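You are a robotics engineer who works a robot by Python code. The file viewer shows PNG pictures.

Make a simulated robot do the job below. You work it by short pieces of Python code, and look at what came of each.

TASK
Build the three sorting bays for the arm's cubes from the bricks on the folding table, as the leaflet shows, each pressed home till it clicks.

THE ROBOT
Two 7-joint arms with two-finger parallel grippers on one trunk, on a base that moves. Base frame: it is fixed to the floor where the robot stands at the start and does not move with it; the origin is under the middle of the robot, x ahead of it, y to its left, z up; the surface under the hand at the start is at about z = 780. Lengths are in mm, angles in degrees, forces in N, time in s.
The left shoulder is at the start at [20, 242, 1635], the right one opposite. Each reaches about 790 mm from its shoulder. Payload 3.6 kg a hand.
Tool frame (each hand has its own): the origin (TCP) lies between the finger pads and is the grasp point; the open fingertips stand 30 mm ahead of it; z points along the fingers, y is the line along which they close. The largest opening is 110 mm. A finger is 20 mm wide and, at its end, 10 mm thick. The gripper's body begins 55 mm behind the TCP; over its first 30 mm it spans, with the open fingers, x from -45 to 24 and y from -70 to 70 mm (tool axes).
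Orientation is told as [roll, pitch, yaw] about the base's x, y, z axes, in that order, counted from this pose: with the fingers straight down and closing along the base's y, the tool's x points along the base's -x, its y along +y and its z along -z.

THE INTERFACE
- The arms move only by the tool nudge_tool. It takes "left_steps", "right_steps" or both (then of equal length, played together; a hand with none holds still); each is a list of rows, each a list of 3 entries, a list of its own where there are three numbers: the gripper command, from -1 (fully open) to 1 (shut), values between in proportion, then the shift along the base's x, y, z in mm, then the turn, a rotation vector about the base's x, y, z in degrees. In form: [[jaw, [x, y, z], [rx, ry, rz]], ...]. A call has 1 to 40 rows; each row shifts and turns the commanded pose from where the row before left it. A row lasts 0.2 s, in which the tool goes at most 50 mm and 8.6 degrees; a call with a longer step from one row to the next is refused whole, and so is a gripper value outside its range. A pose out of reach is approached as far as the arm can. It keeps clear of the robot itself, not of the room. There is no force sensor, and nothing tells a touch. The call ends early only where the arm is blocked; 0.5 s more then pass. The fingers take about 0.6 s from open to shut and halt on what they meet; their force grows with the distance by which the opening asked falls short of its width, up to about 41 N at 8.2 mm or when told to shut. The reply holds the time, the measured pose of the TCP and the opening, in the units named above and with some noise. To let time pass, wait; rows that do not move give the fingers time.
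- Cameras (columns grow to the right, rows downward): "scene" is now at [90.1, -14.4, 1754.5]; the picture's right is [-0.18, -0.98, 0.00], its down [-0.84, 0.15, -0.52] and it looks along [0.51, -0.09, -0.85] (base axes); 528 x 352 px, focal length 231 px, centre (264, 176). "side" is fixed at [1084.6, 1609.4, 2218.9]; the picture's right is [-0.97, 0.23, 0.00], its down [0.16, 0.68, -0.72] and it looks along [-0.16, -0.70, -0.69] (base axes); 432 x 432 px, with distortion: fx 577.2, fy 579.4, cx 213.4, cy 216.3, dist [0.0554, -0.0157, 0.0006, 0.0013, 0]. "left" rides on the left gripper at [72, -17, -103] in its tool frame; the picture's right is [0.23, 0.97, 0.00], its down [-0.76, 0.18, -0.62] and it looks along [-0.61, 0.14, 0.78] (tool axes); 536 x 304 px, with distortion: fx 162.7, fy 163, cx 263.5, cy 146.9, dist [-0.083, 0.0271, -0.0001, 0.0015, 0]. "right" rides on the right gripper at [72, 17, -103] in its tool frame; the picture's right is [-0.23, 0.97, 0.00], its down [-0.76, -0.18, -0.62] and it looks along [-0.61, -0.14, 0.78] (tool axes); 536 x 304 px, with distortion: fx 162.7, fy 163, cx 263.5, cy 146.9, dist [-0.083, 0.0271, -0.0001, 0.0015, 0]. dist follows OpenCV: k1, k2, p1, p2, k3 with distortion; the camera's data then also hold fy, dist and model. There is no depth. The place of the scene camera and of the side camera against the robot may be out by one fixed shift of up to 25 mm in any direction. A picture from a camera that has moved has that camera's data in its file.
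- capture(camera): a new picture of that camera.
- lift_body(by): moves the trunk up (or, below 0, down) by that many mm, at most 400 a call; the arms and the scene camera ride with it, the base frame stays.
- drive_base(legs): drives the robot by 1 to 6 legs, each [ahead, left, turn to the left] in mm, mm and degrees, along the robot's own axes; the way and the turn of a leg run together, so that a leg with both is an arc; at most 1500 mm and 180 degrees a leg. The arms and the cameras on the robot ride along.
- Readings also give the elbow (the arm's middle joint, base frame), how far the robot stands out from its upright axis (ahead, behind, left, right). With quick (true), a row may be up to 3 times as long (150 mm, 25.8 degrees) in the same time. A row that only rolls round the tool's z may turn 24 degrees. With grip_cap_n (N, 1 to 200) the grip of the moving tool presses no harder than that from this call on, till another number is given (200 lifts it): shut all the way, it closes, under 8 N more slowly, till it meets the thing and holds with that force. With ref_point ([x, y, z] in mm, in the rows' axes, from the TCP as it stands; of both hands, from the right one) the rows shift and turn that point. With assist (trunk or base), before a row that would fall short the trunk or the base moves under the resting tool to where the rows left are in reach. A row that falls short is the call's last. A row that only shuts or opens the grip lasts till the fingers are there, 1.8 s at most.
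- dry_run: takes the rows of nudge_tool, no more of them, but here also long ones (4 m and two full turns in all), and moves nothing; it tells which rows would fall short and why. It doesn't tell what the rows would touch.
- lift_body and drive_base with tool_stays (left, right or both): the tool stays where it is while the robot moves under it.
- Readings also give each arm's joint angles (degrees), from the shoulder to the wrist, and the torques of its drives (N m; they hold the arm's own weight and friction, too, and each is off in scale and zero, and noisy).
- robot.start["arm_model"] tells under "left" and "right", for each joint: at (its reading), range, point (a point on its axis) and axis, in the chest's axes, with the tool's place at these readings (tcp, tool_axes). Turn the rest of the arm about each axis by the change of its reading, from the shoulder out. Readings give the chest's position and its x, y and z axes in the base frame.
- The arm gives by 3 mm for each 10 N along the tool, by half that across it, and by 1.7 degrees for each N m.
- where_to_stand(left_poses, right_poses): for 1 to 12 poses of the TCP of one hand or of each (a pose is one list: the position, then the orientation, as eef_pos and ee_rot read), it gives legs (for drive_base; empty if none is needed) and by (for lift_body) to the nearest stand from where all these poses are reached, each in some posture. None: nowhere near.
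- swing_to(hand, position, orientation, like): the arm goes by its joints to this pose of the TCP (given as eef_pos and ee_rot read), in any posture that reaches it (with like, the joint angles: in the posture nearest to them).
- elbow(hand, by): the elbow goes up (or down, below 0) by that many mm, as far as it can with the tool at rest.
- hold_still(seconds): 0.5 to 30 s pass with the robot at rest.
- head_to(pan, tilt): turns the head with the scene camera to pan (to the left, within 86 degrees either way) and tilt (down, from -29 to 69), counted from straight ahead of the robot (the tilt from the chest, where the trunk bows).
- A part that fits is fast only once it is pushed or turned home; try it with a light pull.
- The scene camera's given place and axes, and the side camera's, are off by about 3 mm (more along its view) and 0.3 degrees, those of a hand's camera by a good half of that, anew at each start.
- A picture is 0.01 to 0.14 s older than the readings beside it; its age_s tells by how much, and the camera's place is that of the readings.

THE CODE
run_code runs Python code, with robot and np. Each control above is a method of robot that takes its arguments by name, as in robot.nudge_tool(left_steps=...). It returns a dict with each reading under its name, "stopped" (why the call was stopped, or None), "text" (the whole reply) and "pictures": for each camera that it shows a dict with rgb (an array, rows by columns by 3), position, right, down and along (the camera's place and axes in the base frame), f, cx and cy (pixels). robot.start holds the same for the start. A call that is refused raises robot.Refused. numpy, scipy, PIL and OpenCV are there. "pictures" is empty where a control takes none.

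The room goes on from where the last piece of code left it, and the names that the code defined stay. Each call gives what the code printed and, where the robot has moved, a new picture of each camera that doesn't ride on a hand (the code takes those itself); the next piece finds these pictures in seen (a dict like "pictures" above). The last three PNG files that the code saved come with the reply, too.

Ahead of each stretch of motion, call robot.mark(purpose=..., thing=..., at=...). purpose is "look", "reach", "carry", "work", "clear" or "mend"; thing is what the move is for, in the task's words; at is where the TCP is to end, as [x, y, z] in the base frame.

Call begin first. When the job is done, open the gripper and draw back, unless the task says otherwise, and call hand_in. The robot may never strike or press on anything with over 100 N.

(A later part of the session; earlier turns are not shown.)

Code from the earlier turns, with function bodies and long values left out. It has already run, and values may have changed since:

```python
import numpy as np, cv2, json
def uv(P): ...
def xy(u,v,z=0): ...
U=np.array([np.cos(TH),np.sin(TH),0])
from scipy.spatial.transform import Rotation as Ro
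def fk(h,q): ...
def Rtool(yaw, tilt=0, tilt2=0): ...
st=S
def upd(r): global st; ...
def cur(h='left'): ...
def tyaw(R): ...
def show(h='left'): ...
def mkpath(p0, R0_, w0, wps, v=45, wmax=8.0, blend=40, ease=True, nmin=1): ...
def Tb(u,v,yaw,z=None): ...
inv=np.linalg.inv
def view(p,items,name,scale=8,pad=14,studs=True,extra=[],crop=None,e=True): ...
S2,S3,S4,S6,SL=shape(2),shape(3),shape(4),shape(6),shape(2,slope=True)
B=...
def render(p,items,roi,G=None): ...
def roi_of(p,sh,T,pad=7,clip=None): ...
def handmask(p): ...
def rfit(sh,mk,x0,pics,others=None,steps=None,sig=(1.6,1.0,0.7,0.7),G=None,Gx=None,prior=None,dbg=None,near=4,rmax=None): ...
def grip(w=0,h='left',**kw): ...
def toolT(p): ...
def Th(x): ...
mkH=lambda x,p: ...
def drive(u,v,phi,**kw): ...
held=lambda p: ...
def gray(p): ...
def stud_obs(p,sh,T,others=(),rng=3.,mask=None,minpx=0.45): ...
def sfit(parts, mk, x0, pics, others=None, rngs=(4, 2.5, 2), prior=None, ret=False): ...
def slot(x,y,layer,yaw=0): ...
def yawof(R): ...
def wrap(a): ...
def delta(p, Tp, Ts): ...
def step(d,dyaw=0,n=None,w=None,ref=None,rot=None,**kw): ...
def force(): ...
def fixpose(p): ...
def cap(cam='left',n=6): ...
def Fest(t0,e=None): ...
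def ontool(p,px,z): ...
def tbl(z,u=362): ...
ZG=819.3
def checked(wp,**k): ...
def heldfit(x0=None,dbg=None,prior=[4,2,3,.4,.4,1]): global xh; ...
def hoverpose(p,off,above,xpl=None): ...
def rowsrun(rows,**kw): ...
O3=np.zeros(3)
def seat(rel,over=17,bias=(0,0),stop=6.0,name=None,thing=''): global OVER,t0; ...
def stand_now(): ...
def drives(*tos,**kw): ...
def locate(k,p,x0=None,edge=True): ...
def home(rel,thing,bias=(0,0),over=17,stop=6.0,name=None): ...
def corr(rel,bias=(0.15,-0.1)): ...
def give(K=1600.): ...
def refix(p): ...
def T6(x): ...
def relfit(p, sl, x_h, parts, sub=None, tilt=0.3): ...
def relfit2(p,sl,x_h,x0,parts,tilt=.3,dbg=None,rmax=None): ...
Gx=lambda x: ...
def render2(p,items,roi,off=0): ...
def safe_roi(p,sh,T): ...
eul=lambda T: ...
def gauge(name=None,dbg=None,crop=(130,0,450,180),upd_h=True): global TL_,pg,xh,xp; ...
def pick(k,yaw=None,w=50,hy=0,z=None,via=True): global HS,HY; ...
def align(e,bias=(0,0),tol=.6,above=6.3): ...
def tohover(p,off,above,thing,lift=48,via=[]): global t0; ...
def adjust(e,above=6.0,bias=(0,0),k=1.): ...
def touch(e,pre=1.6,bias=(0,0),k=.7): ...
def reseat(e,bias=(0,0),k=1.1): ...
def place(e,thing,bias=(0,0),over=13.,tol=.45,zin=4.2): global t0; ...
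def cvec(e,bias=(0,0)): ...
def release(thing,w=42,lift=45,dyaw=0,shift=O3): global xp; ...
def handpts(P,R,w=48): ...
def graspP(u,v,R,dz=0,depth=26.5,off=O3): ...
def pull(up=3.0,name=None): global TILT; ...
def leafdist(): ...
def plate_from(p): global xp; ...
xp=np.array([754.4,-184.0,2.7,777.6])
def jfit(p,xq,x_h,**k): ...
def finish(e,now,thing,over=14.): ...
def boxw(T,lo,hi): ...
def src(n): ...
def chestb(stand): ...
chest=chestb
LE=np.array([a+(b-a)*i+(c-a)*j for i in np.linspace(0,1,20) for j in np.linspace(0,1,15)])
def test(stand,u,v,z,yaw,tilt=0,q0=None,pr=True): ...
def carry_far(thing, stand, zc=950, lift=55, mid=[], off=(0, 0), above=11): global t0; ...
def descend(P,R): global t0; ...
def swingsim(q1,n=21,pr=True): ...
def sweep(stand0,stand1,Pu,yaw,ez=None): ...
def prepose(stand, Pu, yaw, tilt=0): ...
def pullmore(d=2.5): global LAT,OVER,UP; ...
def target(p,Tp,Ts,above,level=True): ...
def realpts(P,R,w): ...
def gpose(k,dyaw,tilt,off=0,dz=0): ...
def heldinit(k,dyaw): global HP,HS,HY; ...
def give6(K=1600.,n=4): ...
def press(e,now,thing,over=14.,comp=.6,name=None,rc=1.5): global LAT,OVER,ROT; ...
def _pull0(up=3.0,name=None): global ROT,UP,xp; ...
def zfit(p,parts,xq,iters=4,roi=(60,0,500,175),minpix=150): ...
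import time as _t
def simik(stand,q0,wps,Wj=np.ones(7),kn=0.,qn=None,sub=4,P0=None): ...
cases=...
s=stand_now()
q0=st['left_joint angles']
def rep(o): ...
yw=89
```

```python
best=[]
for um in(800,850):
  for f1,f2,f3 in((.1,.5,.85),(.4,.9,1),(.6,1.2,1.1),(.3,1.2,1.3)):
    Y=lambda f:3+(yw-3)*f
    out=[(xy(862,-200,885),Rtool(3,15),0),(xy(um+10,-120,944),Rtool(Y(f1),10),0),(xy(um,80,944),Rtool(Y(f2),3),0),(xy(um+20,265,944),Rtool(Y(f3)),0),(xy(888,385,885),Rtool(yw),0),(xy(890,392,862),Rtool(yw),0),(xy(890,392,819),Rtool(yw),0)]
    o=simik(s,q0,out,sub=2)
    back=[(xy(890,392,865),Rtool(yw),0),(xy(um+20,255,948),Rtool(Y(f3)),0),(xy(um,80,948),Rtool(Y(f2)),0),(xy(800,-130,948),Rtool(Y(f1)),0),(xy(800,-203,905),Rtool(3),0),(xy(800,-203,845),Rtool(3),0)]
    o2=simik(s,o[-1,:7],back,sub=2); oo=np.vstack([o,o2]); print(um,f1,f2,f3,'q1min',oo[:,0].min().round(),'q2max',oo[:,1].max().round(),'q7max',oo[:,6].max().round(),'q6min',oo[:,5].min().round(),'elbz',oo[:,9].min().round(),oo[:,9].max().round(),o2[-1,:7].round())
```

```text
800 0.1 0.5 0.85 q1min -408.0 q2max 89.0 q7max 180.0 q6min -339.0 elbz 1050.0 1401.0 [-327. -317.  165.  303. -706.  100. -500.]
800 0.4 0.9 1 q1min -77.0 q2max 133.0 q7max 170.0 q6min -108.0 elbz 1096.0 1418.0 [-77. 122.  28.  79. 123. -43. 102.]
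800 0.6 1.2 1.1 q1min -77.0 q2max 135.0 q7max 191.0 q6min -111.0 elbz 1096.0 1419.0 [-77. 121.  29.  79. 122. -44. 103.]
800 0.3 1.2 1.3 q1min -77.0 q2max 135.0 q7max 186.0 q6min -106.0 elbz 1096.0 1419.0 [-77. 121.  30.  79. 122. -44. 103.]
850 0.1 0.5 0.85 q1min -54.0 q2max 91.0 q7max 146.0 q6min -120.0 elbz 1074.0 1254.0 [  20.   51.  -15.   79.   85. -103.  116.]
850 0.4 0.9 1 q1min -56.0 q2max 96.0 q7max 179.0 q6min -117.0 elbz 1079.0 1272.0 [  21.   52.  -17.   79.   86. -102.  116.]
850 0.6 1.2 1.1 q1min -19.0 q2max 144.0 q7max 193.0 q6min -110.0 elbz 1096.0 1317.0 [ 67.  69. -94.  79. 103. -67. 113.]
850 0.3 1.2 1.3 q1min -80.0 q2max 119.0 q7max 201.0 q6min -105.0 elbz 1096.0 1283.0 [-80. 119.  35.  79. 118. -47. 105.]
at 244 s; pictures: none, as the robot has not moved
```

```python
def leafq(stand,o):
    c,Rc=chest(stand); m=1e9
    for q in o[::2,:7]:
        pt=uv(fk('left',q)[2]@Rc.T+c); arm=np.vstack([np.linspace(pt[1],pt[3],12),np.linspace(pt[3],pt[5],12)]); m=min(m,np.linalg.norm(arm[:,None]-LE[None],axis=2).min())
    return round(m)
for vb in(380,440):
  for yw,ym in((89,40),(-91,-60)):
    s1=np.array([240,vb,-80,s[3]]); dv=vb-s[1]
    o0=simik(s,q0,[(xy(862,-200,885),Rtool(3,15),0),(xy(885,290-dv,944),Rtool(ym),0)],sub=2)
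    o1=simik(s1,o0[-1,:7],[(xy(890,385,885),Rtool(yw),0),(xy(890,392,819),Rtool(yw),0),(xy(890,392,865),Rtool(yw),0),(xy(880,270,948),Rtool(ym),0),(xy(800,-203+dv,948),Rtool(3),0)],sub=2)
    o2=simik(s,o1[-1,:7],[(xy(800,-203,845),Rtool(3),0)],sub=2)
    oo=np.vstack([o0,o1,o2]); print(vb,yw,'q1min',oo[:,0].min().round(),'q2max',oo[:,1].max().round(),'q7',oo[:,6].min().round(),oo[:,6].max().round(),'elbz',oo[:,9].min().round(),oo[:,9].max().round(),o2[-1,:7].round(),'leaf',leafq(s1,o1))
```

```text
380 89 q1min -79.0 q2max 120.0 q7 104.0 165.0 elbz 1096.0 1301.0 [-79. 120.  33.  79. 120. -46. 104.] leaf 149
380 -91 q1min -77.0 q2max 122.0 q7 -21.0 118.0 elbz 1079.0 1314.0 [-77. 122.  28.  79. 123. -43. 102.] leaf 125
440 89 q1min -77.0 q2max 121.0 q7 103.0 174.0 elbz 1095.0 1312.0 [-77. 121.  29.  79. 122. -44. 103.] leaf 150
440 -91 q1min -76.0 q2max 122.0 q7 -12.0 118.0 elbz 1094.0 1319.0 [-76. 122.  27.  79. 124. -42. 102.] leaf 131
at 244 s; pictures: none, as the robot has not moved
```

```python
def marg(o): 
    return min(90-o[:,1].max(),o[:,0].min()+66,170-np.abs(o[:,6]).max(),160-np.abs(o[:,5]).max(),142-o[:,3].max(),(o[:,9].min()-985)/2)
def search(f,lo,hi,n=60,it=4,seed=0):
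    rng=np.random.default_rng(seed); lo=np.array(lo,float); hi=np.array(hi,float); X=rng.uniform(lo,hi,(n,len(lo))); S=[f(x) for x in X]; X=list(X)
    for k in range(it):
        top=np.argsort(S)[::-1][:3]
        for j in range(n//2):
            x=np.clip(X[top[j%3]]+rng.normal(0,.18/(k+1),len(lo))*(hi-lo),lo,hi); X.append(x); S.append(f(x))
    i=int(np.argmax(S)); return X[i],S[i]
tt=_t.time()
for yw in(89,-91):
    Y=lambda f:3+(yw-3)*f
    mo=lambda x:[(xy(862,-200,885),Rtool(3,15),0),(xy(x[0],-125,944),Rtool(Y(x[2]),10),0),(xy(x[1],262,944),Rtool(Y(x[3])),0),(xy(890,388,880),Rtool(yw),0),(xy(890,392,819),Rtool(yw),0)]
    x,m=search(lambda x:marg(simik(s,q0,mo(x),sub=1)),[820,860,0,.4],[900,990,.5,1],n=30); o=simik(s,q0,mo(x),sub=2); print(yw,x.round(2),m); rep(o)
    mb=lambda x:[(xy(890,392,865),Rtool(yw),0),(xy(x[1],255,948),Rtool(Y(x[3])),0),(xy(x[0],-130,948),Rtool(Y(x[2])),0),(xy(800,-203,905),Rtool(3),0),(xy(800,-203,845),Rtool(3),0)]
    x,m=search(lambda x:marg(simik(s,o[-1,:7],mb(x),sub=1)),[760,860,0,.4],[900,990,.5,1],n=30); o2=simik(s,o[-1,:7],mb(x),sub=2); print(yw,x.round(2),m); rep(o2)
print(_t.time()-tt)
```

```text
89 [863.3 889.5   0.2   0.4] 14.43679155548081
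end [ -48.   29.   71.   56.   89.  -88.  109.  621.  341. 1102.] qmin [ -60.   27.  -21.   56.   73. -106.  100.] qmax [ 24.  85.  75. 107. 103. -86. 136.] elb z 1096.0 1229.0
89 [760.  917.6   0.5   0.4] -28.479891890085995
end [ -82.  118.   39.   79.  117.  -49.  106.  773.   -5. 1245.] qmin [ -82.   28.   31.   61.   91. -107.  100.] qmax [-50. 118.  74. 116. 117. -49. 171.] elb z 1112.0 1278.0
-91 [890.7 930.    0.1   0.5] 13.998038396407281
end [ -43.   28.   77.   56.   84.  -93.  -71.  618.  331. 1087.] qmin [ -57.   26.  -21.   56.   73. -108.  -71.] qmax [ 24.  86.  80. 100. 103. -80. 118.] elb z 1087.0 1232.0
-91 [760. 932.   0.   1.] -29.466691134692255
end [ -81.  118.   37.   79.  117.  -48.  106.  772.   -7. 1246.] qmin [ -81.   27.   33.   61.   86. -112.  -67.] qmax [-46. 118.  79. 115. 117. -48. 125.] elb z 1095.0 1278.0
21.166534662246704
at 244 s; pictures: none, as the robot has not moved
```

```python
def swivel(stand,q,ez):
    c,Rc=chest(stand); q=np.radians(np.array(q,float)); P0_,R0__,_,_=fk('left',np.degrees(q))
    for i in range(400):
        p_,R_,pts,axs=fk('left',np.degrees(q)); J=np.vstack([np.cross(axs,p_-pts).T/1000,axs.T]); z=(Rc@pts[3]+c)[2]
        er=np.r_[(P0_-p_)/1000,Ro.from_matrix(R0__@R_.T).as_rotvec()]; n=np.linalg.svd(J)[2][-1]
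        gz=sum((Rc@np.cross(axs[j],pts[3]-pts[j]))[2]*n[j] for j in range(3))
        if abs(z-ez)<1 and np.abs(er).max()<1e-4: break
        q=q+np.linalg.pinv(J)@er+n*np.clip((ez-z)/gz,-.03,.03)
    return np.degrees(q)
ql=simik(s,q0,[(xy(862,-200,885),Rtool(3,15),0)])[-1]; print(ql.round())
for ez in(1070,1050,1030):
  qs=swivel(s,ql[:7],ez); print(ez,qs.round())
  for yw in(89,-91):
    Y=lambda f:3+(yw-3)*f
    o=simik(s,qs,[(xy(862,-125,944),Rtool(Y(.1),10),0),(xy(885,262,944),Rtool(Y(.8)),0),(xy(890,388,880),Rtool(yw),0),(xy(890,392,819),Rtool(yw),0)],sub=2); rep(o)
    o2=simik(s,o[-1,:7],[(xy(890,392,865),Rtool(yw),0),(xy(875,255,948),Rtool(Y(.8)),0),(xy(805,-130,948),Rtool(Y(.1)),0),(xy(800,-203,905),Rtool(3),0),(xy(800,-203,845),Rtool(3),0)],sub=2); rep(o2)
```

```text
[  24.   58.  -20.   81.   77. -102.  119.  752.   78. 1106.]
1070 [  20.   49.   -6.   81.   71. -111.  115.]
end [ -37.   27.   86.   56.   76.  -99.  108.  617.  314. 1067.] qmin [ -46.   24.   -2.   56.   76. -125.  108.] qmax [ 16.  60.  88. 108. 101. -99. 141.] elb z 1067.0 1114.0
end [  19.   45.   -5.   79.   81. -111.  115.  710.   72. 1050.] qmin [ -46.   23.   -5.   61.   79. -129.  112.] qmax [  19.   60.   88.  113.  105. -104.  146.] elb z 1050.0 1110.0
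end [ -35.   27.   88.   56.   73. -101.  -73.  618.  308. 1061.] qmin [ -44.   24.   -2.   56.   73. -128.  -73.] qmax [  15.   61.   91.  109.  101. -101.  115.] elb z 1061.0 1117.0
end [  21.   53.  -18.   79.   87. -101.  116.  737.   75. 1083.] qmin [ -43.   23.  -18.   61.   76. -133.  -69.] qmax [  22.   73.   91.  113.  105. -101.  123.] elb z 1060.0 1169.0
1050 [  20.   44.    2.   81.   66. -115.  113.]
end [ -32.   27.   92.   56.   69. -104.  106.  619.  299. 1054.] qmin [ -38.   24.    5.   56.   69. -137.  106.] qmax [  16.   50.   95.  108.  101. -104.  143.] elb z 1052.0 1069.0
end [  19.   35.    7.   79.   74. -120.  112.  677.   59. 1022.] qmin [ -36.   23.    7.   61.   72. -142.  110.] qmax [  19.   49.   95.  113.  107. -109.  150.] elb z 1022.0 1066.0
end [ -31.   27.   93.   56.   68. -104.  -74.  620.  296. 1051.] qmin [ -37.   24.    5.   56.   68. -138.  -74.] qmax [  15.   52.   96.  109.  101. -104.  112.] elb z 1048.0 1076.0
end [  19.   48.   -9.   79.   83. -108.  116.  719.   74. 1060.] qmin [ -36.   23.   -9.   61.   71. -145.  -71.] qmax [  19.   63.   96.  113.  106. -108.  124.] elb z 1037.0 1121.0
1030 [  21.   37.   10.   81.   59. -120.  108.]
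end [ -25.   28.  100.   56.   61. -108.  103.  625.  279. 1041.] qmin [ -25.   25.   14.   56.   61. -155.  103.] qmax [  18.   37.  104.  108.  102. -108.  147.] elb z 1019.0 1041.0
end [  22.   24.   20.   79.   62. -129.  106.  635.   32. 1000.] qmin [ -26.   21.   20.   61.   62. -167.  106.] qmax [  25.   38.  103.  113.  114. -114.  159.] elb z 998.0 1040.0
end [ -26.   27.   99.   56.   62. -107.  -77.  624.  282. 1042.] qmin [ -27.   25.   13.   56.   62. -154.  -77.] qmax [  17.   41.  103.  109.  102. -107.  108.] elb z 1020.0 1042.0
end [  18.   41.   -0.   79.   78. -115.  114.  698.   68. 1039.] qmin [ -29.   23.   -0.   61.   65. -167.  -73.] qmax [  18.   54.  103.  113.  110. -114.  125.] elb z 1008.0 1086.0
at 244 s; pictures: none, as the robot has not moved
```

```python
def pred(wps,stand=None,q=None):
    o=simik(stand_now() if stand is None else stand,st['left_joint angles'] if q is None else q,wps,sub=2); rep(o); return o
up=release('blue 2x4 brick',w=74,lift=36)
HP=0.
b_=B['blueA'][1]; robot.mark(purpose='reach',thing='blue 2x4 brick',at=[float(x) for x in xy(b_[0],b_[1],ZG)])
checked([(up[0]+[0,0,6]-U*6,up[1],76)],v=40); upd(robot.elbow(hand='left',by=-40)); show()
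wp=[(xy(862,-130,944),Rtool(12,8),80),(xy(885,262,944),Rtool(72),80),(xy(889,385,888),Rtool(88),80),(xy(b_[0],b_[1]-2,862),Rtool(b_[2]+90),80)]
o=pred(wp); assert marg(o)>8
checked(wp,v=45,blend=30); show()
p=cap(); locate('blueA',p); view(p,[(S4,Tb(*B['blueA'][1]))],'a.png',pad=40)
```

```text
released w 74.4
t 247.4 stopped None left tcp [ 863.7 -199.7  888.5] rot [ -0.3 -14.9   2.7] w 76.4 elbow [ 718.9   74.6 1063.7] q [20.3, 46.5, -3.3, 79.5, 68.1, -112.4, 113.2] stand [ 234.5  122.9  -80.2 -370.8]
end [ -37.   26.   91.   65.   79. -111.  115.  610.  320. 1068.] qmin [ -43.   24.    1.   65.   74. -130.  115.] qmax [  17.   56.   92.  107.  101. -111.  142.] elb z 1065.0 1094.0
t 251.1 stopped None left tcp [888.9 391.8 862.2] rot [ 0.4  0.  89. ] w 79.5 elbow [ 608.2  326.5 1067.6] q [-38.7, 25.7, 89.9, 65.7, 79.9, -111.4, 116.5] stand [ 235.1  122.9  -80.2 -370.6]
blueA [([891.7, 389.1, -0.4], 0.75), ([891.8, 388.8, -0.5], 0.76)] [0.18, 0.16, 0.43]
at 251 s; pictures: scene, side, a.png
```

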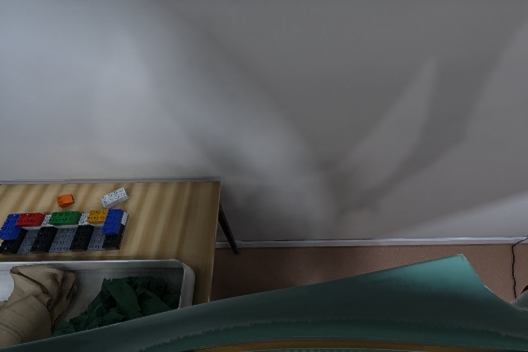

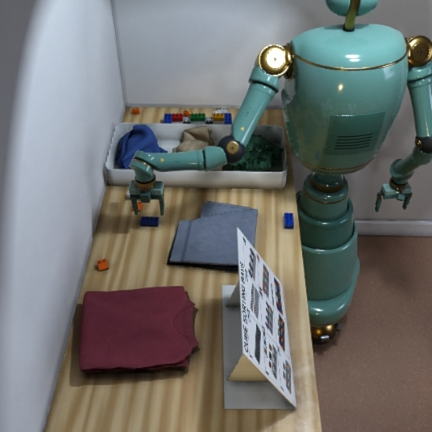

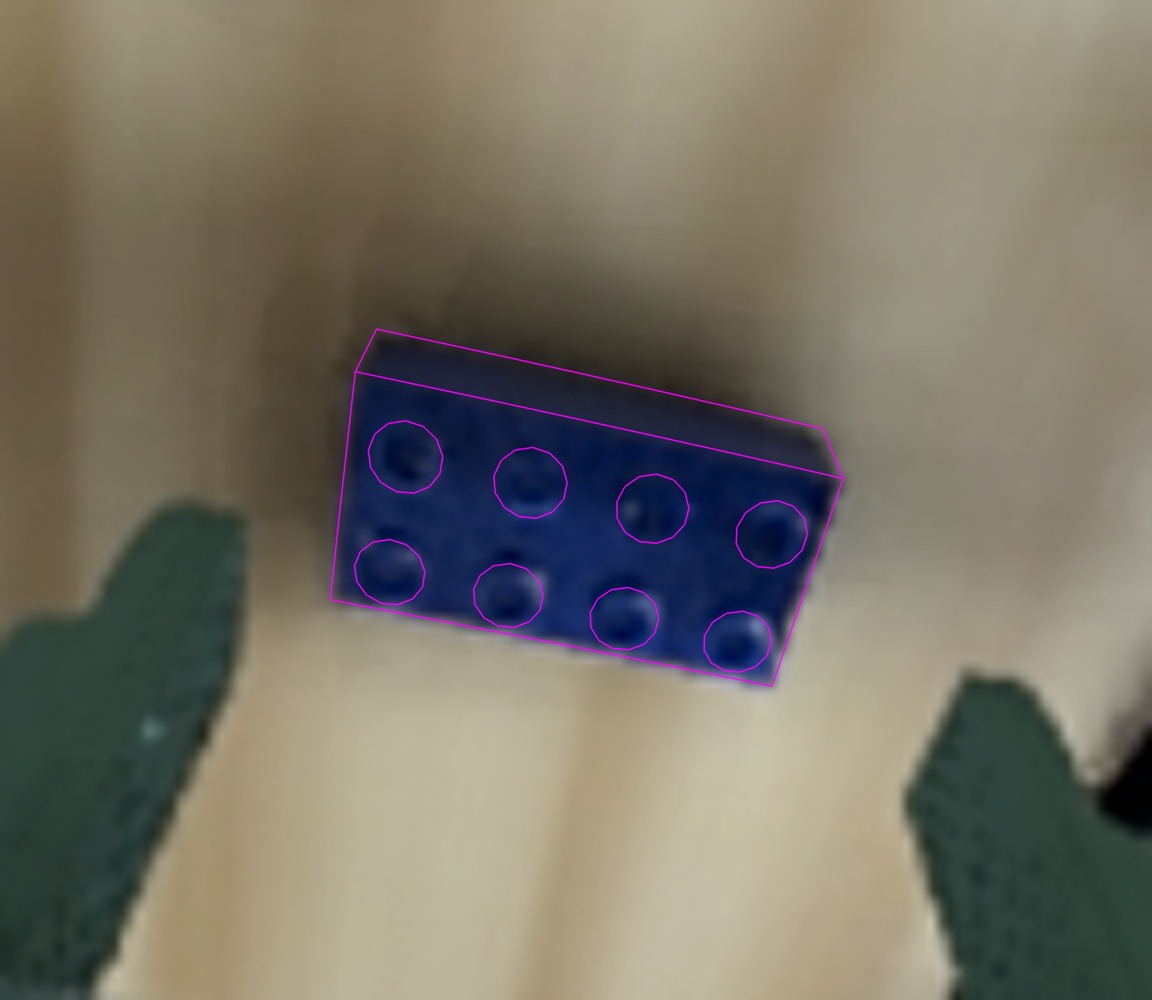

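```python
p=pick('blueA',yaw=B['blueA'][1][2]+90,w=78,hy=90,via=False); ZPICK=cur()[0][2]
assert 61<st['left_grip_width']<63
SLOT=slot(48,-16,1,90)
P,R=hoverpose(p,(0,0),28); print(uv(P),tyaw(R)); robot.mark(purpose='carry',thing='blue 2x4 brick',at=[float(x) for x in P-[0,0,28]])
P0,R_=cur()
wp=[(P0+[0,0,48],R_,0),(xy(878,262,948),Rtool(70),0),(xy(805,-135,948),Rtool(10),0),(P+[0,0,30],R,0),(P,R,0)]
o=pred(wp); assert marg(o)>8
checked(wp,blend=25,v=45); show(); t0=np.array(st['left_joint torques'])
e=gauge('a.png'); e=gauge(); print('height by TCP',cur()[0][2]-ZPICK-26.3)
```

```text
t 252.0 stopped None left tcp [891.8 388.5 818.8] rot [-0.5  0.  89.1] w 78.0 elbow [ 613.7  312.1 1058.4] q [-35.3, 26.5, 86.9, 58.2, 73.2, -100.9, 109.0] stand [ 235.1  122.9  -80.2 -370.6]
 held [-1.14, 0.06, 38.75, 0.01, 0.1, 0.08] 0.79 [0.36, 0.2, 0.59, 0.15, 0.34, 0.3] w 62.4
[ 799.1 -203.1  873. ] [0.  0.  2.4]
end [  18.   45.   -2.   83.   84. -119.  119.  712.   73. 1052.] qmin [ -43.   23.   -2.   62.   77. -132.  112.] qmax [  19.   57.   90.  113.  105. -106.  145.] elb z 1052.0 1098.0
t 257.1 stopped None left tcp [ 800.8 -204.4  873.1] rot [ 0.1 -0.1  2.5] w 62.4 elbow [ 710.4   66.7 1055.2] q [19.7, 43.6, -2.2, 80.7, 83.0, -119.1, 118.2] stand [ 235.2  124.7  -80.2 -370.5]
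 OFF [2.78, -0.57, 28.9, 0.53] tilt [ 0.4 -0.4] held [-0.67, 0.04, 37.51, 0.01, -0.14, -0.03] plate [ 750.1 -189.8    2.   778.4] 25 {'r2': 0.68, 'last': 0.09, 'sd': [0.05, 0.08, 0.17, 0.27, 0.12, 0.45]} tcp [ 800.8 -204.4  873.1] [ 0.1 -0.1  2.5] F -0.0
 OFF [2.77, -0.57, 28.98, 0.61] tilt [ 0.4 -0.5] held [-0.66, 0.04, 37.43, 0.0, -0.21, -0.1] plate [ 750.  -189.8    2.   778.4] 25 {'r2': 0.68, 'last': 0.09, 'sd': [0.05, 0.08, 0.17, 0.27, 0.13, 0.46]} tcp [ 800.8 -204.4  873.1] [ 0.1 -0.1  2.5] F -0.0
height by TCP 27.900000000000045
at 257 s; pictures: scene, side, b.png, a.png
```

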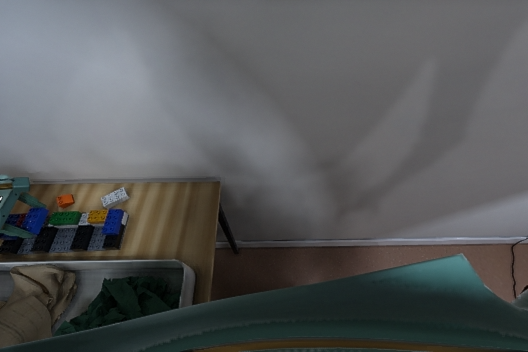

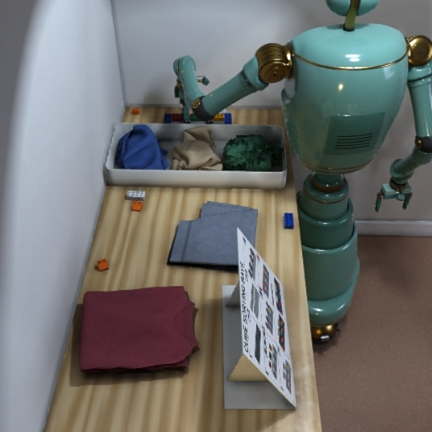

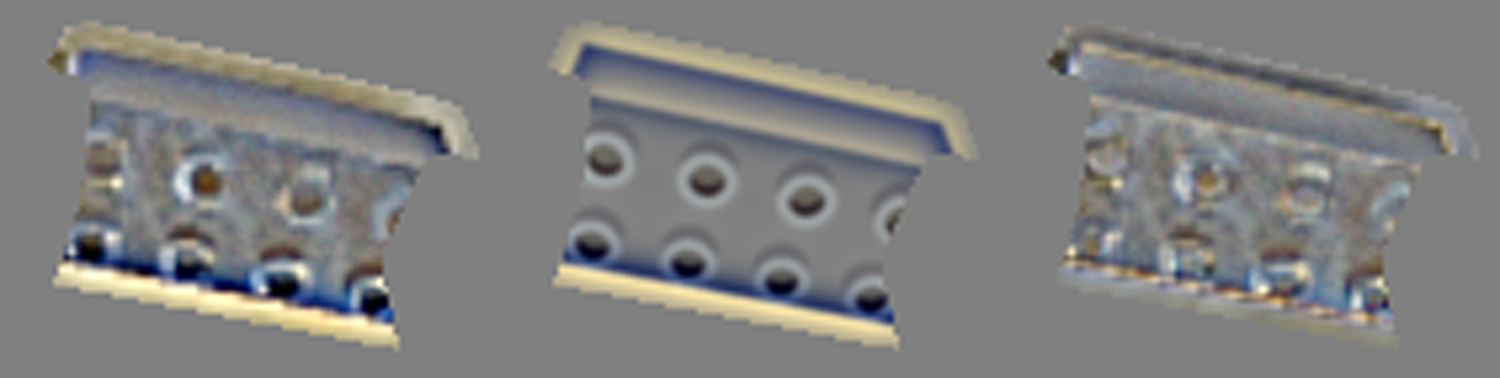

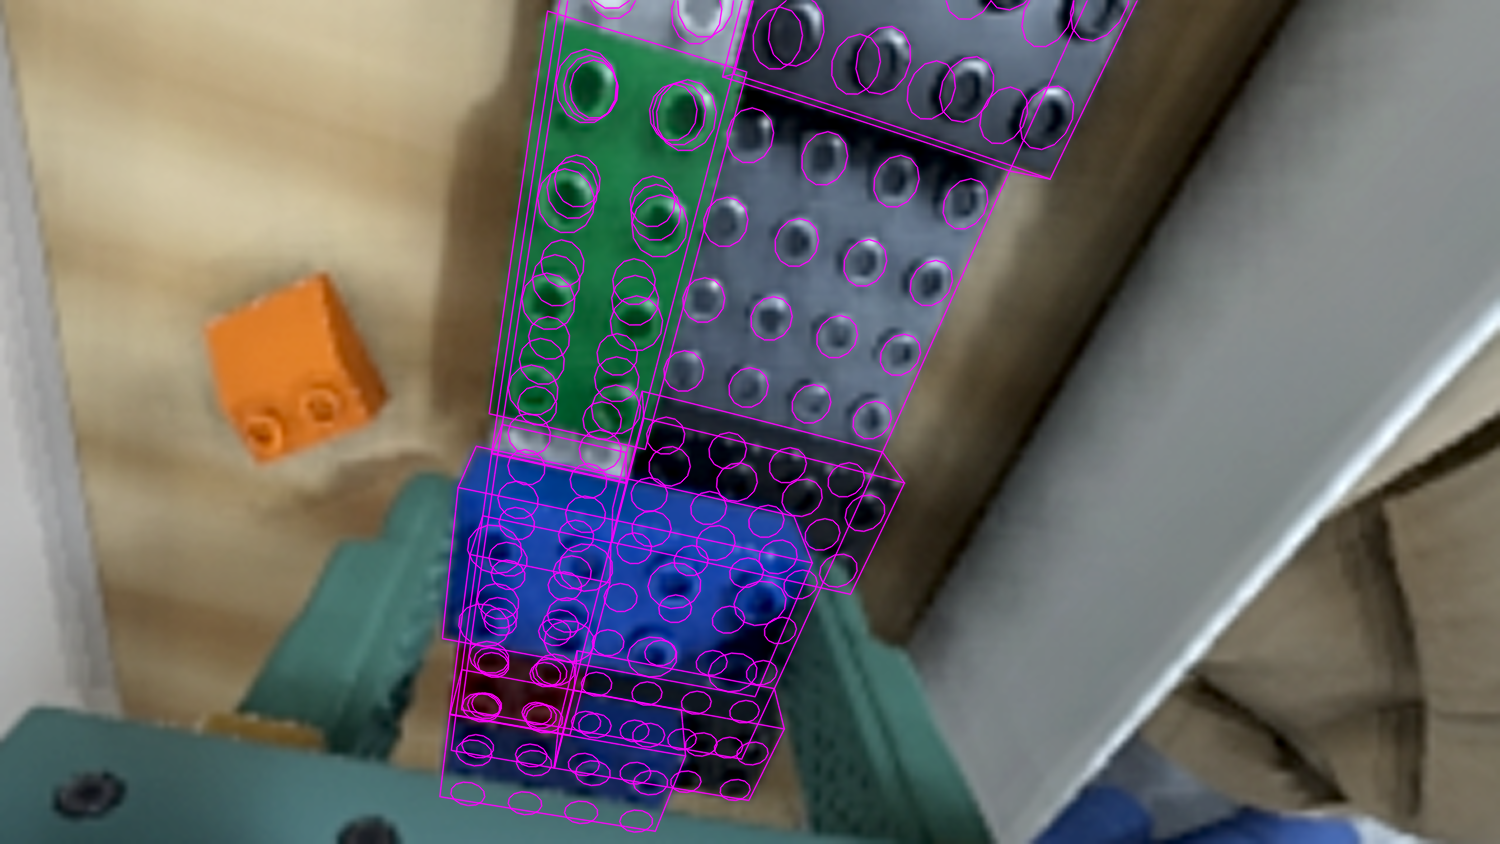

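```python
YB=0.0
adjust(e,above=22.3,bias=(-0.3,0)); e=gauge(); e=gauge('a.png',crop=(190,40,400,180)); print('height by TCP',cur()[0][2]-ZPICK-26.3)
```

```text
OFF [-1.16, 1.03, 21.81, -0.0] tilt [ 0.3 -0.4] held [-0.27, -0.0, 36.91, 0.0, -0.17, -0.01] plate [ 750.8 -189.9    2.1  777.7] 26 {'r2': 0.67, 'last': 0.12, 'sd': [0.05, 0.08, 0.16, 0.28, 0.12, 0.48]} tcp [ 798.1 -203.1  864.6] [0.2 0.  2.1] F 0.1
 OFF [-1.39, 0.96, 22.11, -0.12] tilt [ 0.3 -0.4] held [-0.05, -0.05, 36.57, 0.0, -0.18, 0.1] plate [ 750.8 -189.9    2.1  777.7] 27 {'r2': 0.67, 'last': 0.11, 'sd': [0.05, 0.08, 0.16, 0.26, 0.13, 0.45]} tcp [ 798.1 -203.1  864.6] [0.2 0.  2.1] F 0.1
height by TCP 19.400000000000045
at 258 s; pictures: scene, side, a.png
```

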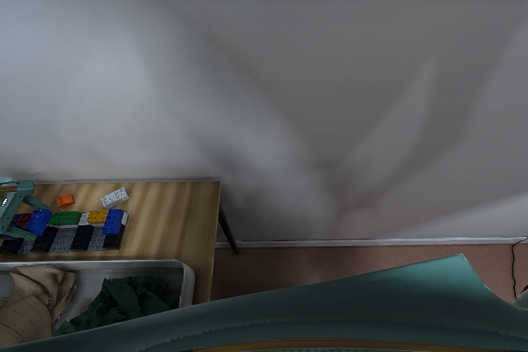

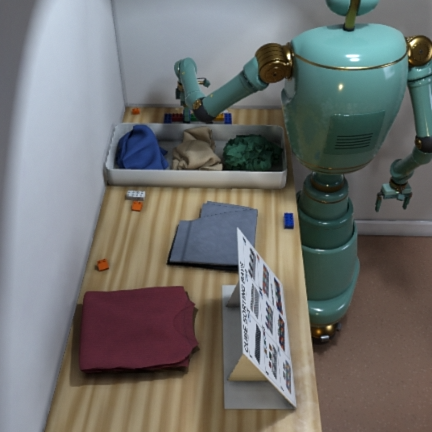

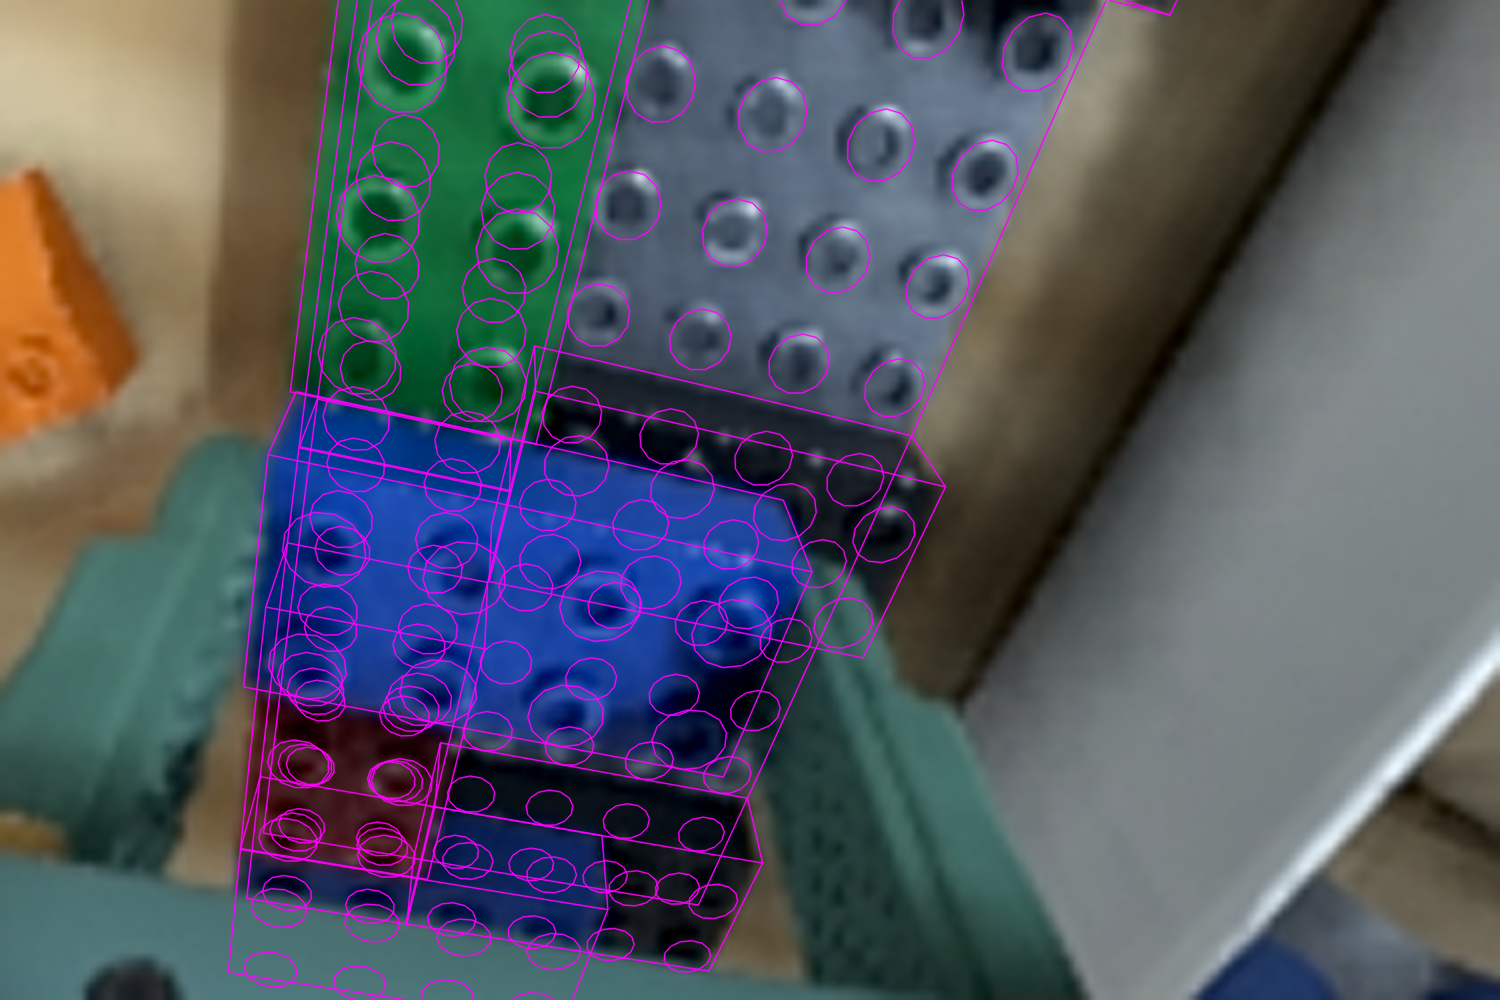

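```python
Rp=Tb(*xp)[:3,:3]
rowsrun([(0,Rp@[0.1,-0.8,-1.0],O3),(0,[0,0,-1.5],O3),(0,[0,0,-1.5],O3)])
e=gauge('a.png',crop=(190,40,400,180)); print('height by TCP',cur()[0][2]-ZPICK-26.3,'I',e[0]+.6*e[2])
```

```text
OFF [-1.11, -0.27, 20.42, -0.11] tilt [ 0.2 -0.4] held [-0.05, -0.07, 36.53, 0.01, -0.17, 0.09] plate [ 750.9 -189.2    2.1  777.3] 27 {'r2': 0.68, 'last': 0.06, 'sd': [0.04, 0.08, 0.16, 0.27, 0.13, 0.46]} tcp [ 798.5 -203.6  862.6] [0.1 0.  2.1] F 3.5
height by TCP 17.400000000000045 I 11.14744585702737
at 259 s; pictures: scene, side, a.png
```

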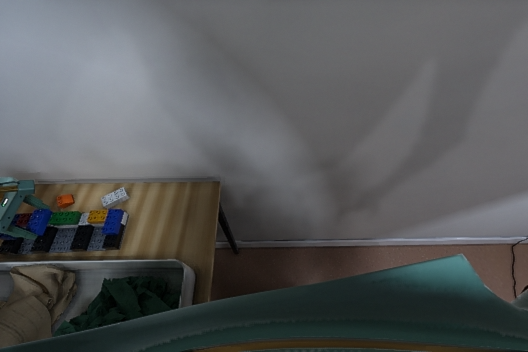

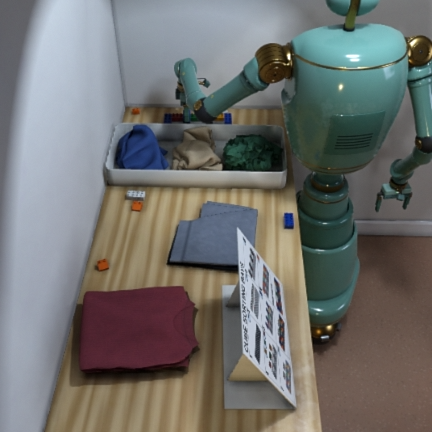

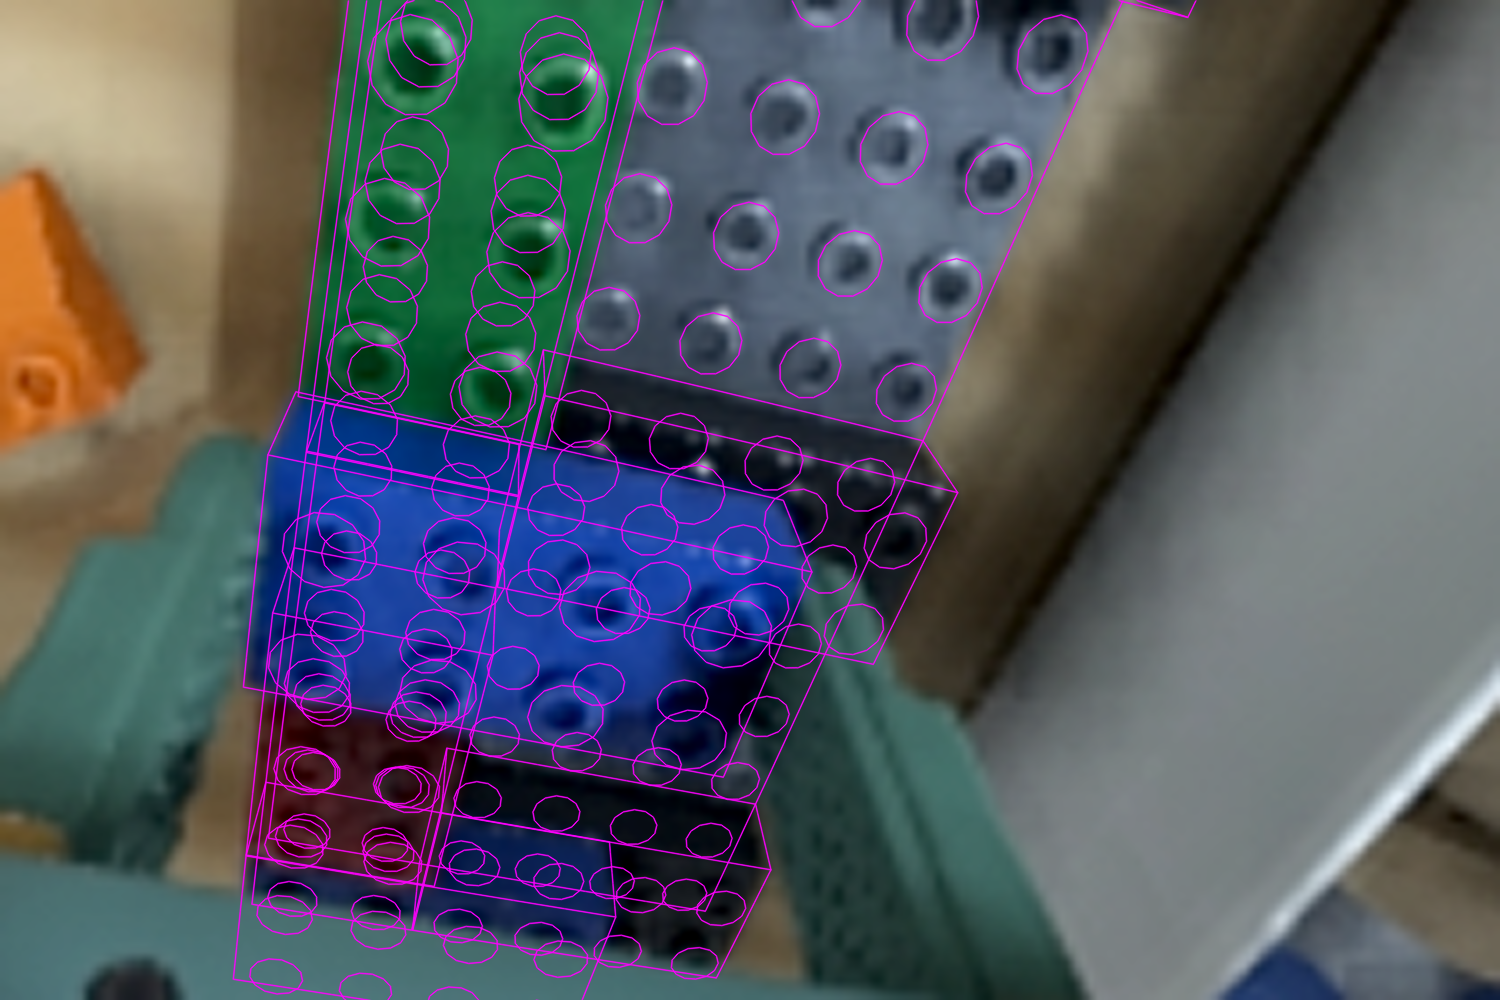

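```python
rowsrun([(0,Rp@[0.15,0.1,1.2],O3),(0,Rp@[0.4,0.1,0],O3),(0,[0,0,-1.2],O3),(0,[0,0,-1.2],O3)])
e=gauge('a.png',crop=(190,40,400,180)); print('height by TCP',cur()[0][2]-862.6+19.2,'I',e[0]+.6*e[2])
```

```text
OFF [-1.05, -0.5, 20.3, -0.06] tilt [ 0.2 -0.4] held [-0.07, -0.06, 36.59, 0.01, -0.17, 0.07] plate [ 751.2 -189.1    2.1  777.1] 27 {'r2': 0.68, 'last': 0.07, 'sd': [0.04, 0.08, 0.15, 0.28, 0.13, 0.46]} tcp [ 798.6 -203.7  862.4] [ 0.  -0.2  2.1] F 5.3
height by TCP 18.999999999999954 I 11.126658258562244
at 260 s; pictures: scene, side, a.png
```

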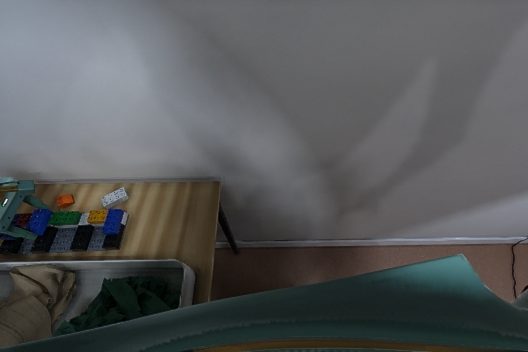

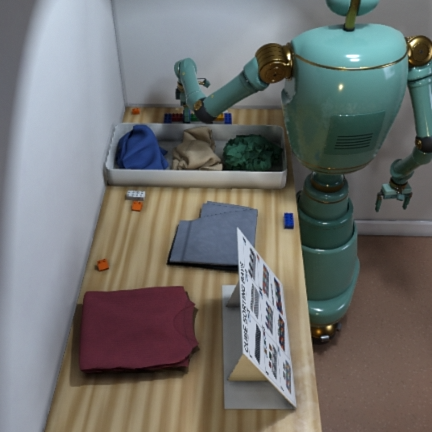

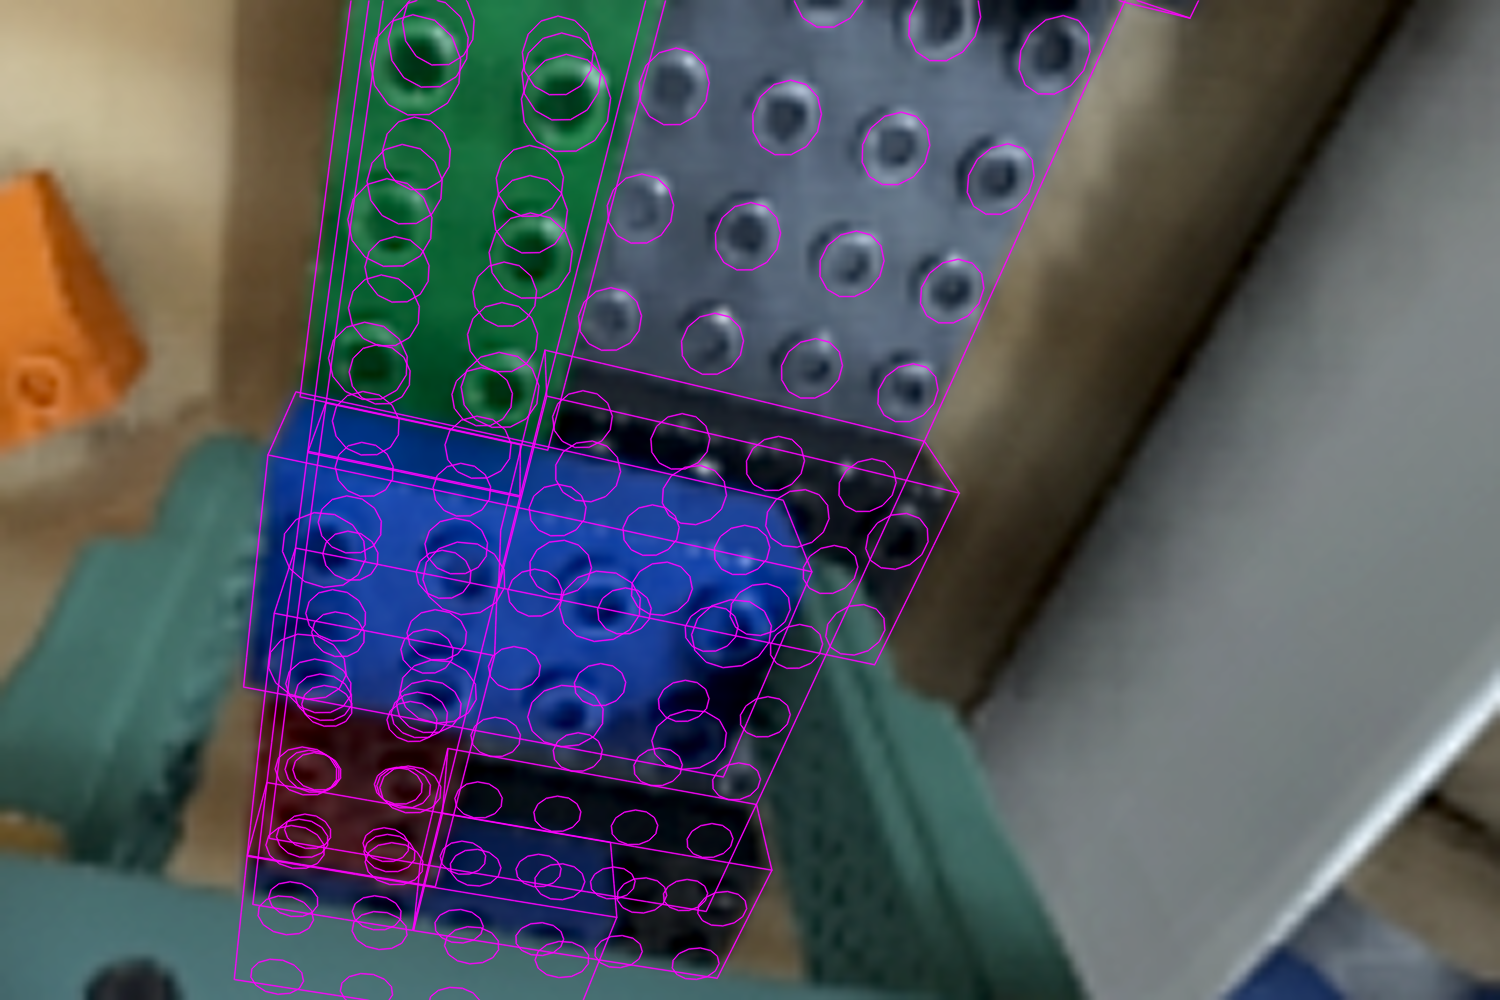

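```python
rowsrun([(0,Rp@[0,0.3,2.4],O3),(0,[0,0,1.8],O3)])
e=gauge(); h_=cur()[0][2]-862.6+19.2; print('h',h_,'x true',e[0]+.6*e[2]-.6*h_)
```

```text
OFF [-1.18, 0.35, 20.51, -0.11] tilt [ 0.4 -0.5] held [0.01, -0.07, 36.47, 0.0, -0.17, 0.08] plate [ 750.4 -188.8    2.   778.5] 26 {'r2': 0.69, 'last': 0.07, 'sd': [0.04, 0.08, 0.16, 0.28, 0.13, 0.46]} tcp [ 797.8 -202.8  863.8] [ 0.3 -0.2  2. ] F -0.5
h 20.39999999999993 x true -1.1128342120603811
at 260 s; pictures: scene, side
```

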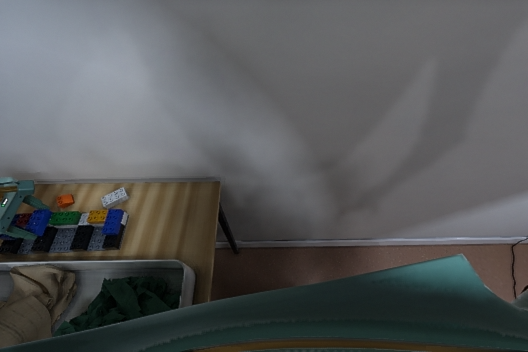

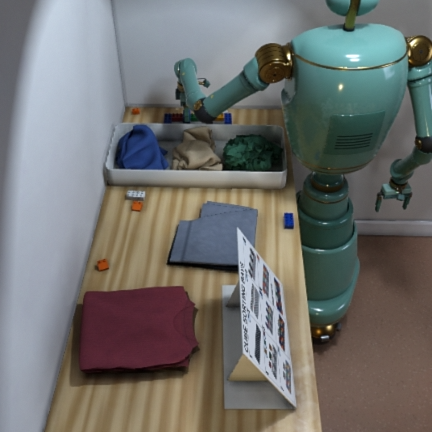

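```python
Rp=Tb(*xp)[:3,:3]; ay=Rp[:,1]*2.5
def dipin(sgn=1,slide=1.3,pre=1.3,down=3.5,ang=2.5):
    # sgn=+1: the +x edge dips and slides toward +x
    Rp=Tb(*xp)[:3,:3]; ay=Rp[:,1]*ang*sgn
    ref=[float(x) for x in Rp@[-16*sgn,0,-38]]
    rowsrun([(0,[0,0,-pre*.5],ay*.5),(0,[0,0,-pre*.5],ay*.5),(0,Rp@[slide*sgn*.6,0,-.3],O3),(0,Rp@[slide*sgn*.4,0,-.5],O3),(0,[0,0,-down*.5],O3),(0,Rp@[-.3*sgn,0,-down*.5],O3)],ref_point=ref)
dipin()
e=gauge('a.png',crop=(190,40,400,180))
```

```text
OFF [-0.31, 0.28, 15.35, -0.2] tilt [0.6 2.3] held [0.13, -0.05, 36.35, 0.01, -0.15, 0.09] plate [ 750.8 -189.7    2.3  778.5] 27 {'r2': 0.7, 'last': 0.07, 'sd': [0.04, 0.07, 0.16, 0.25, 0.13, 0.41]} tcp [ 800.8 -203.5  858.8] [0.4 2.5 2.2] F -0.9
at 262 s; pictures: scene, side, a.png
```

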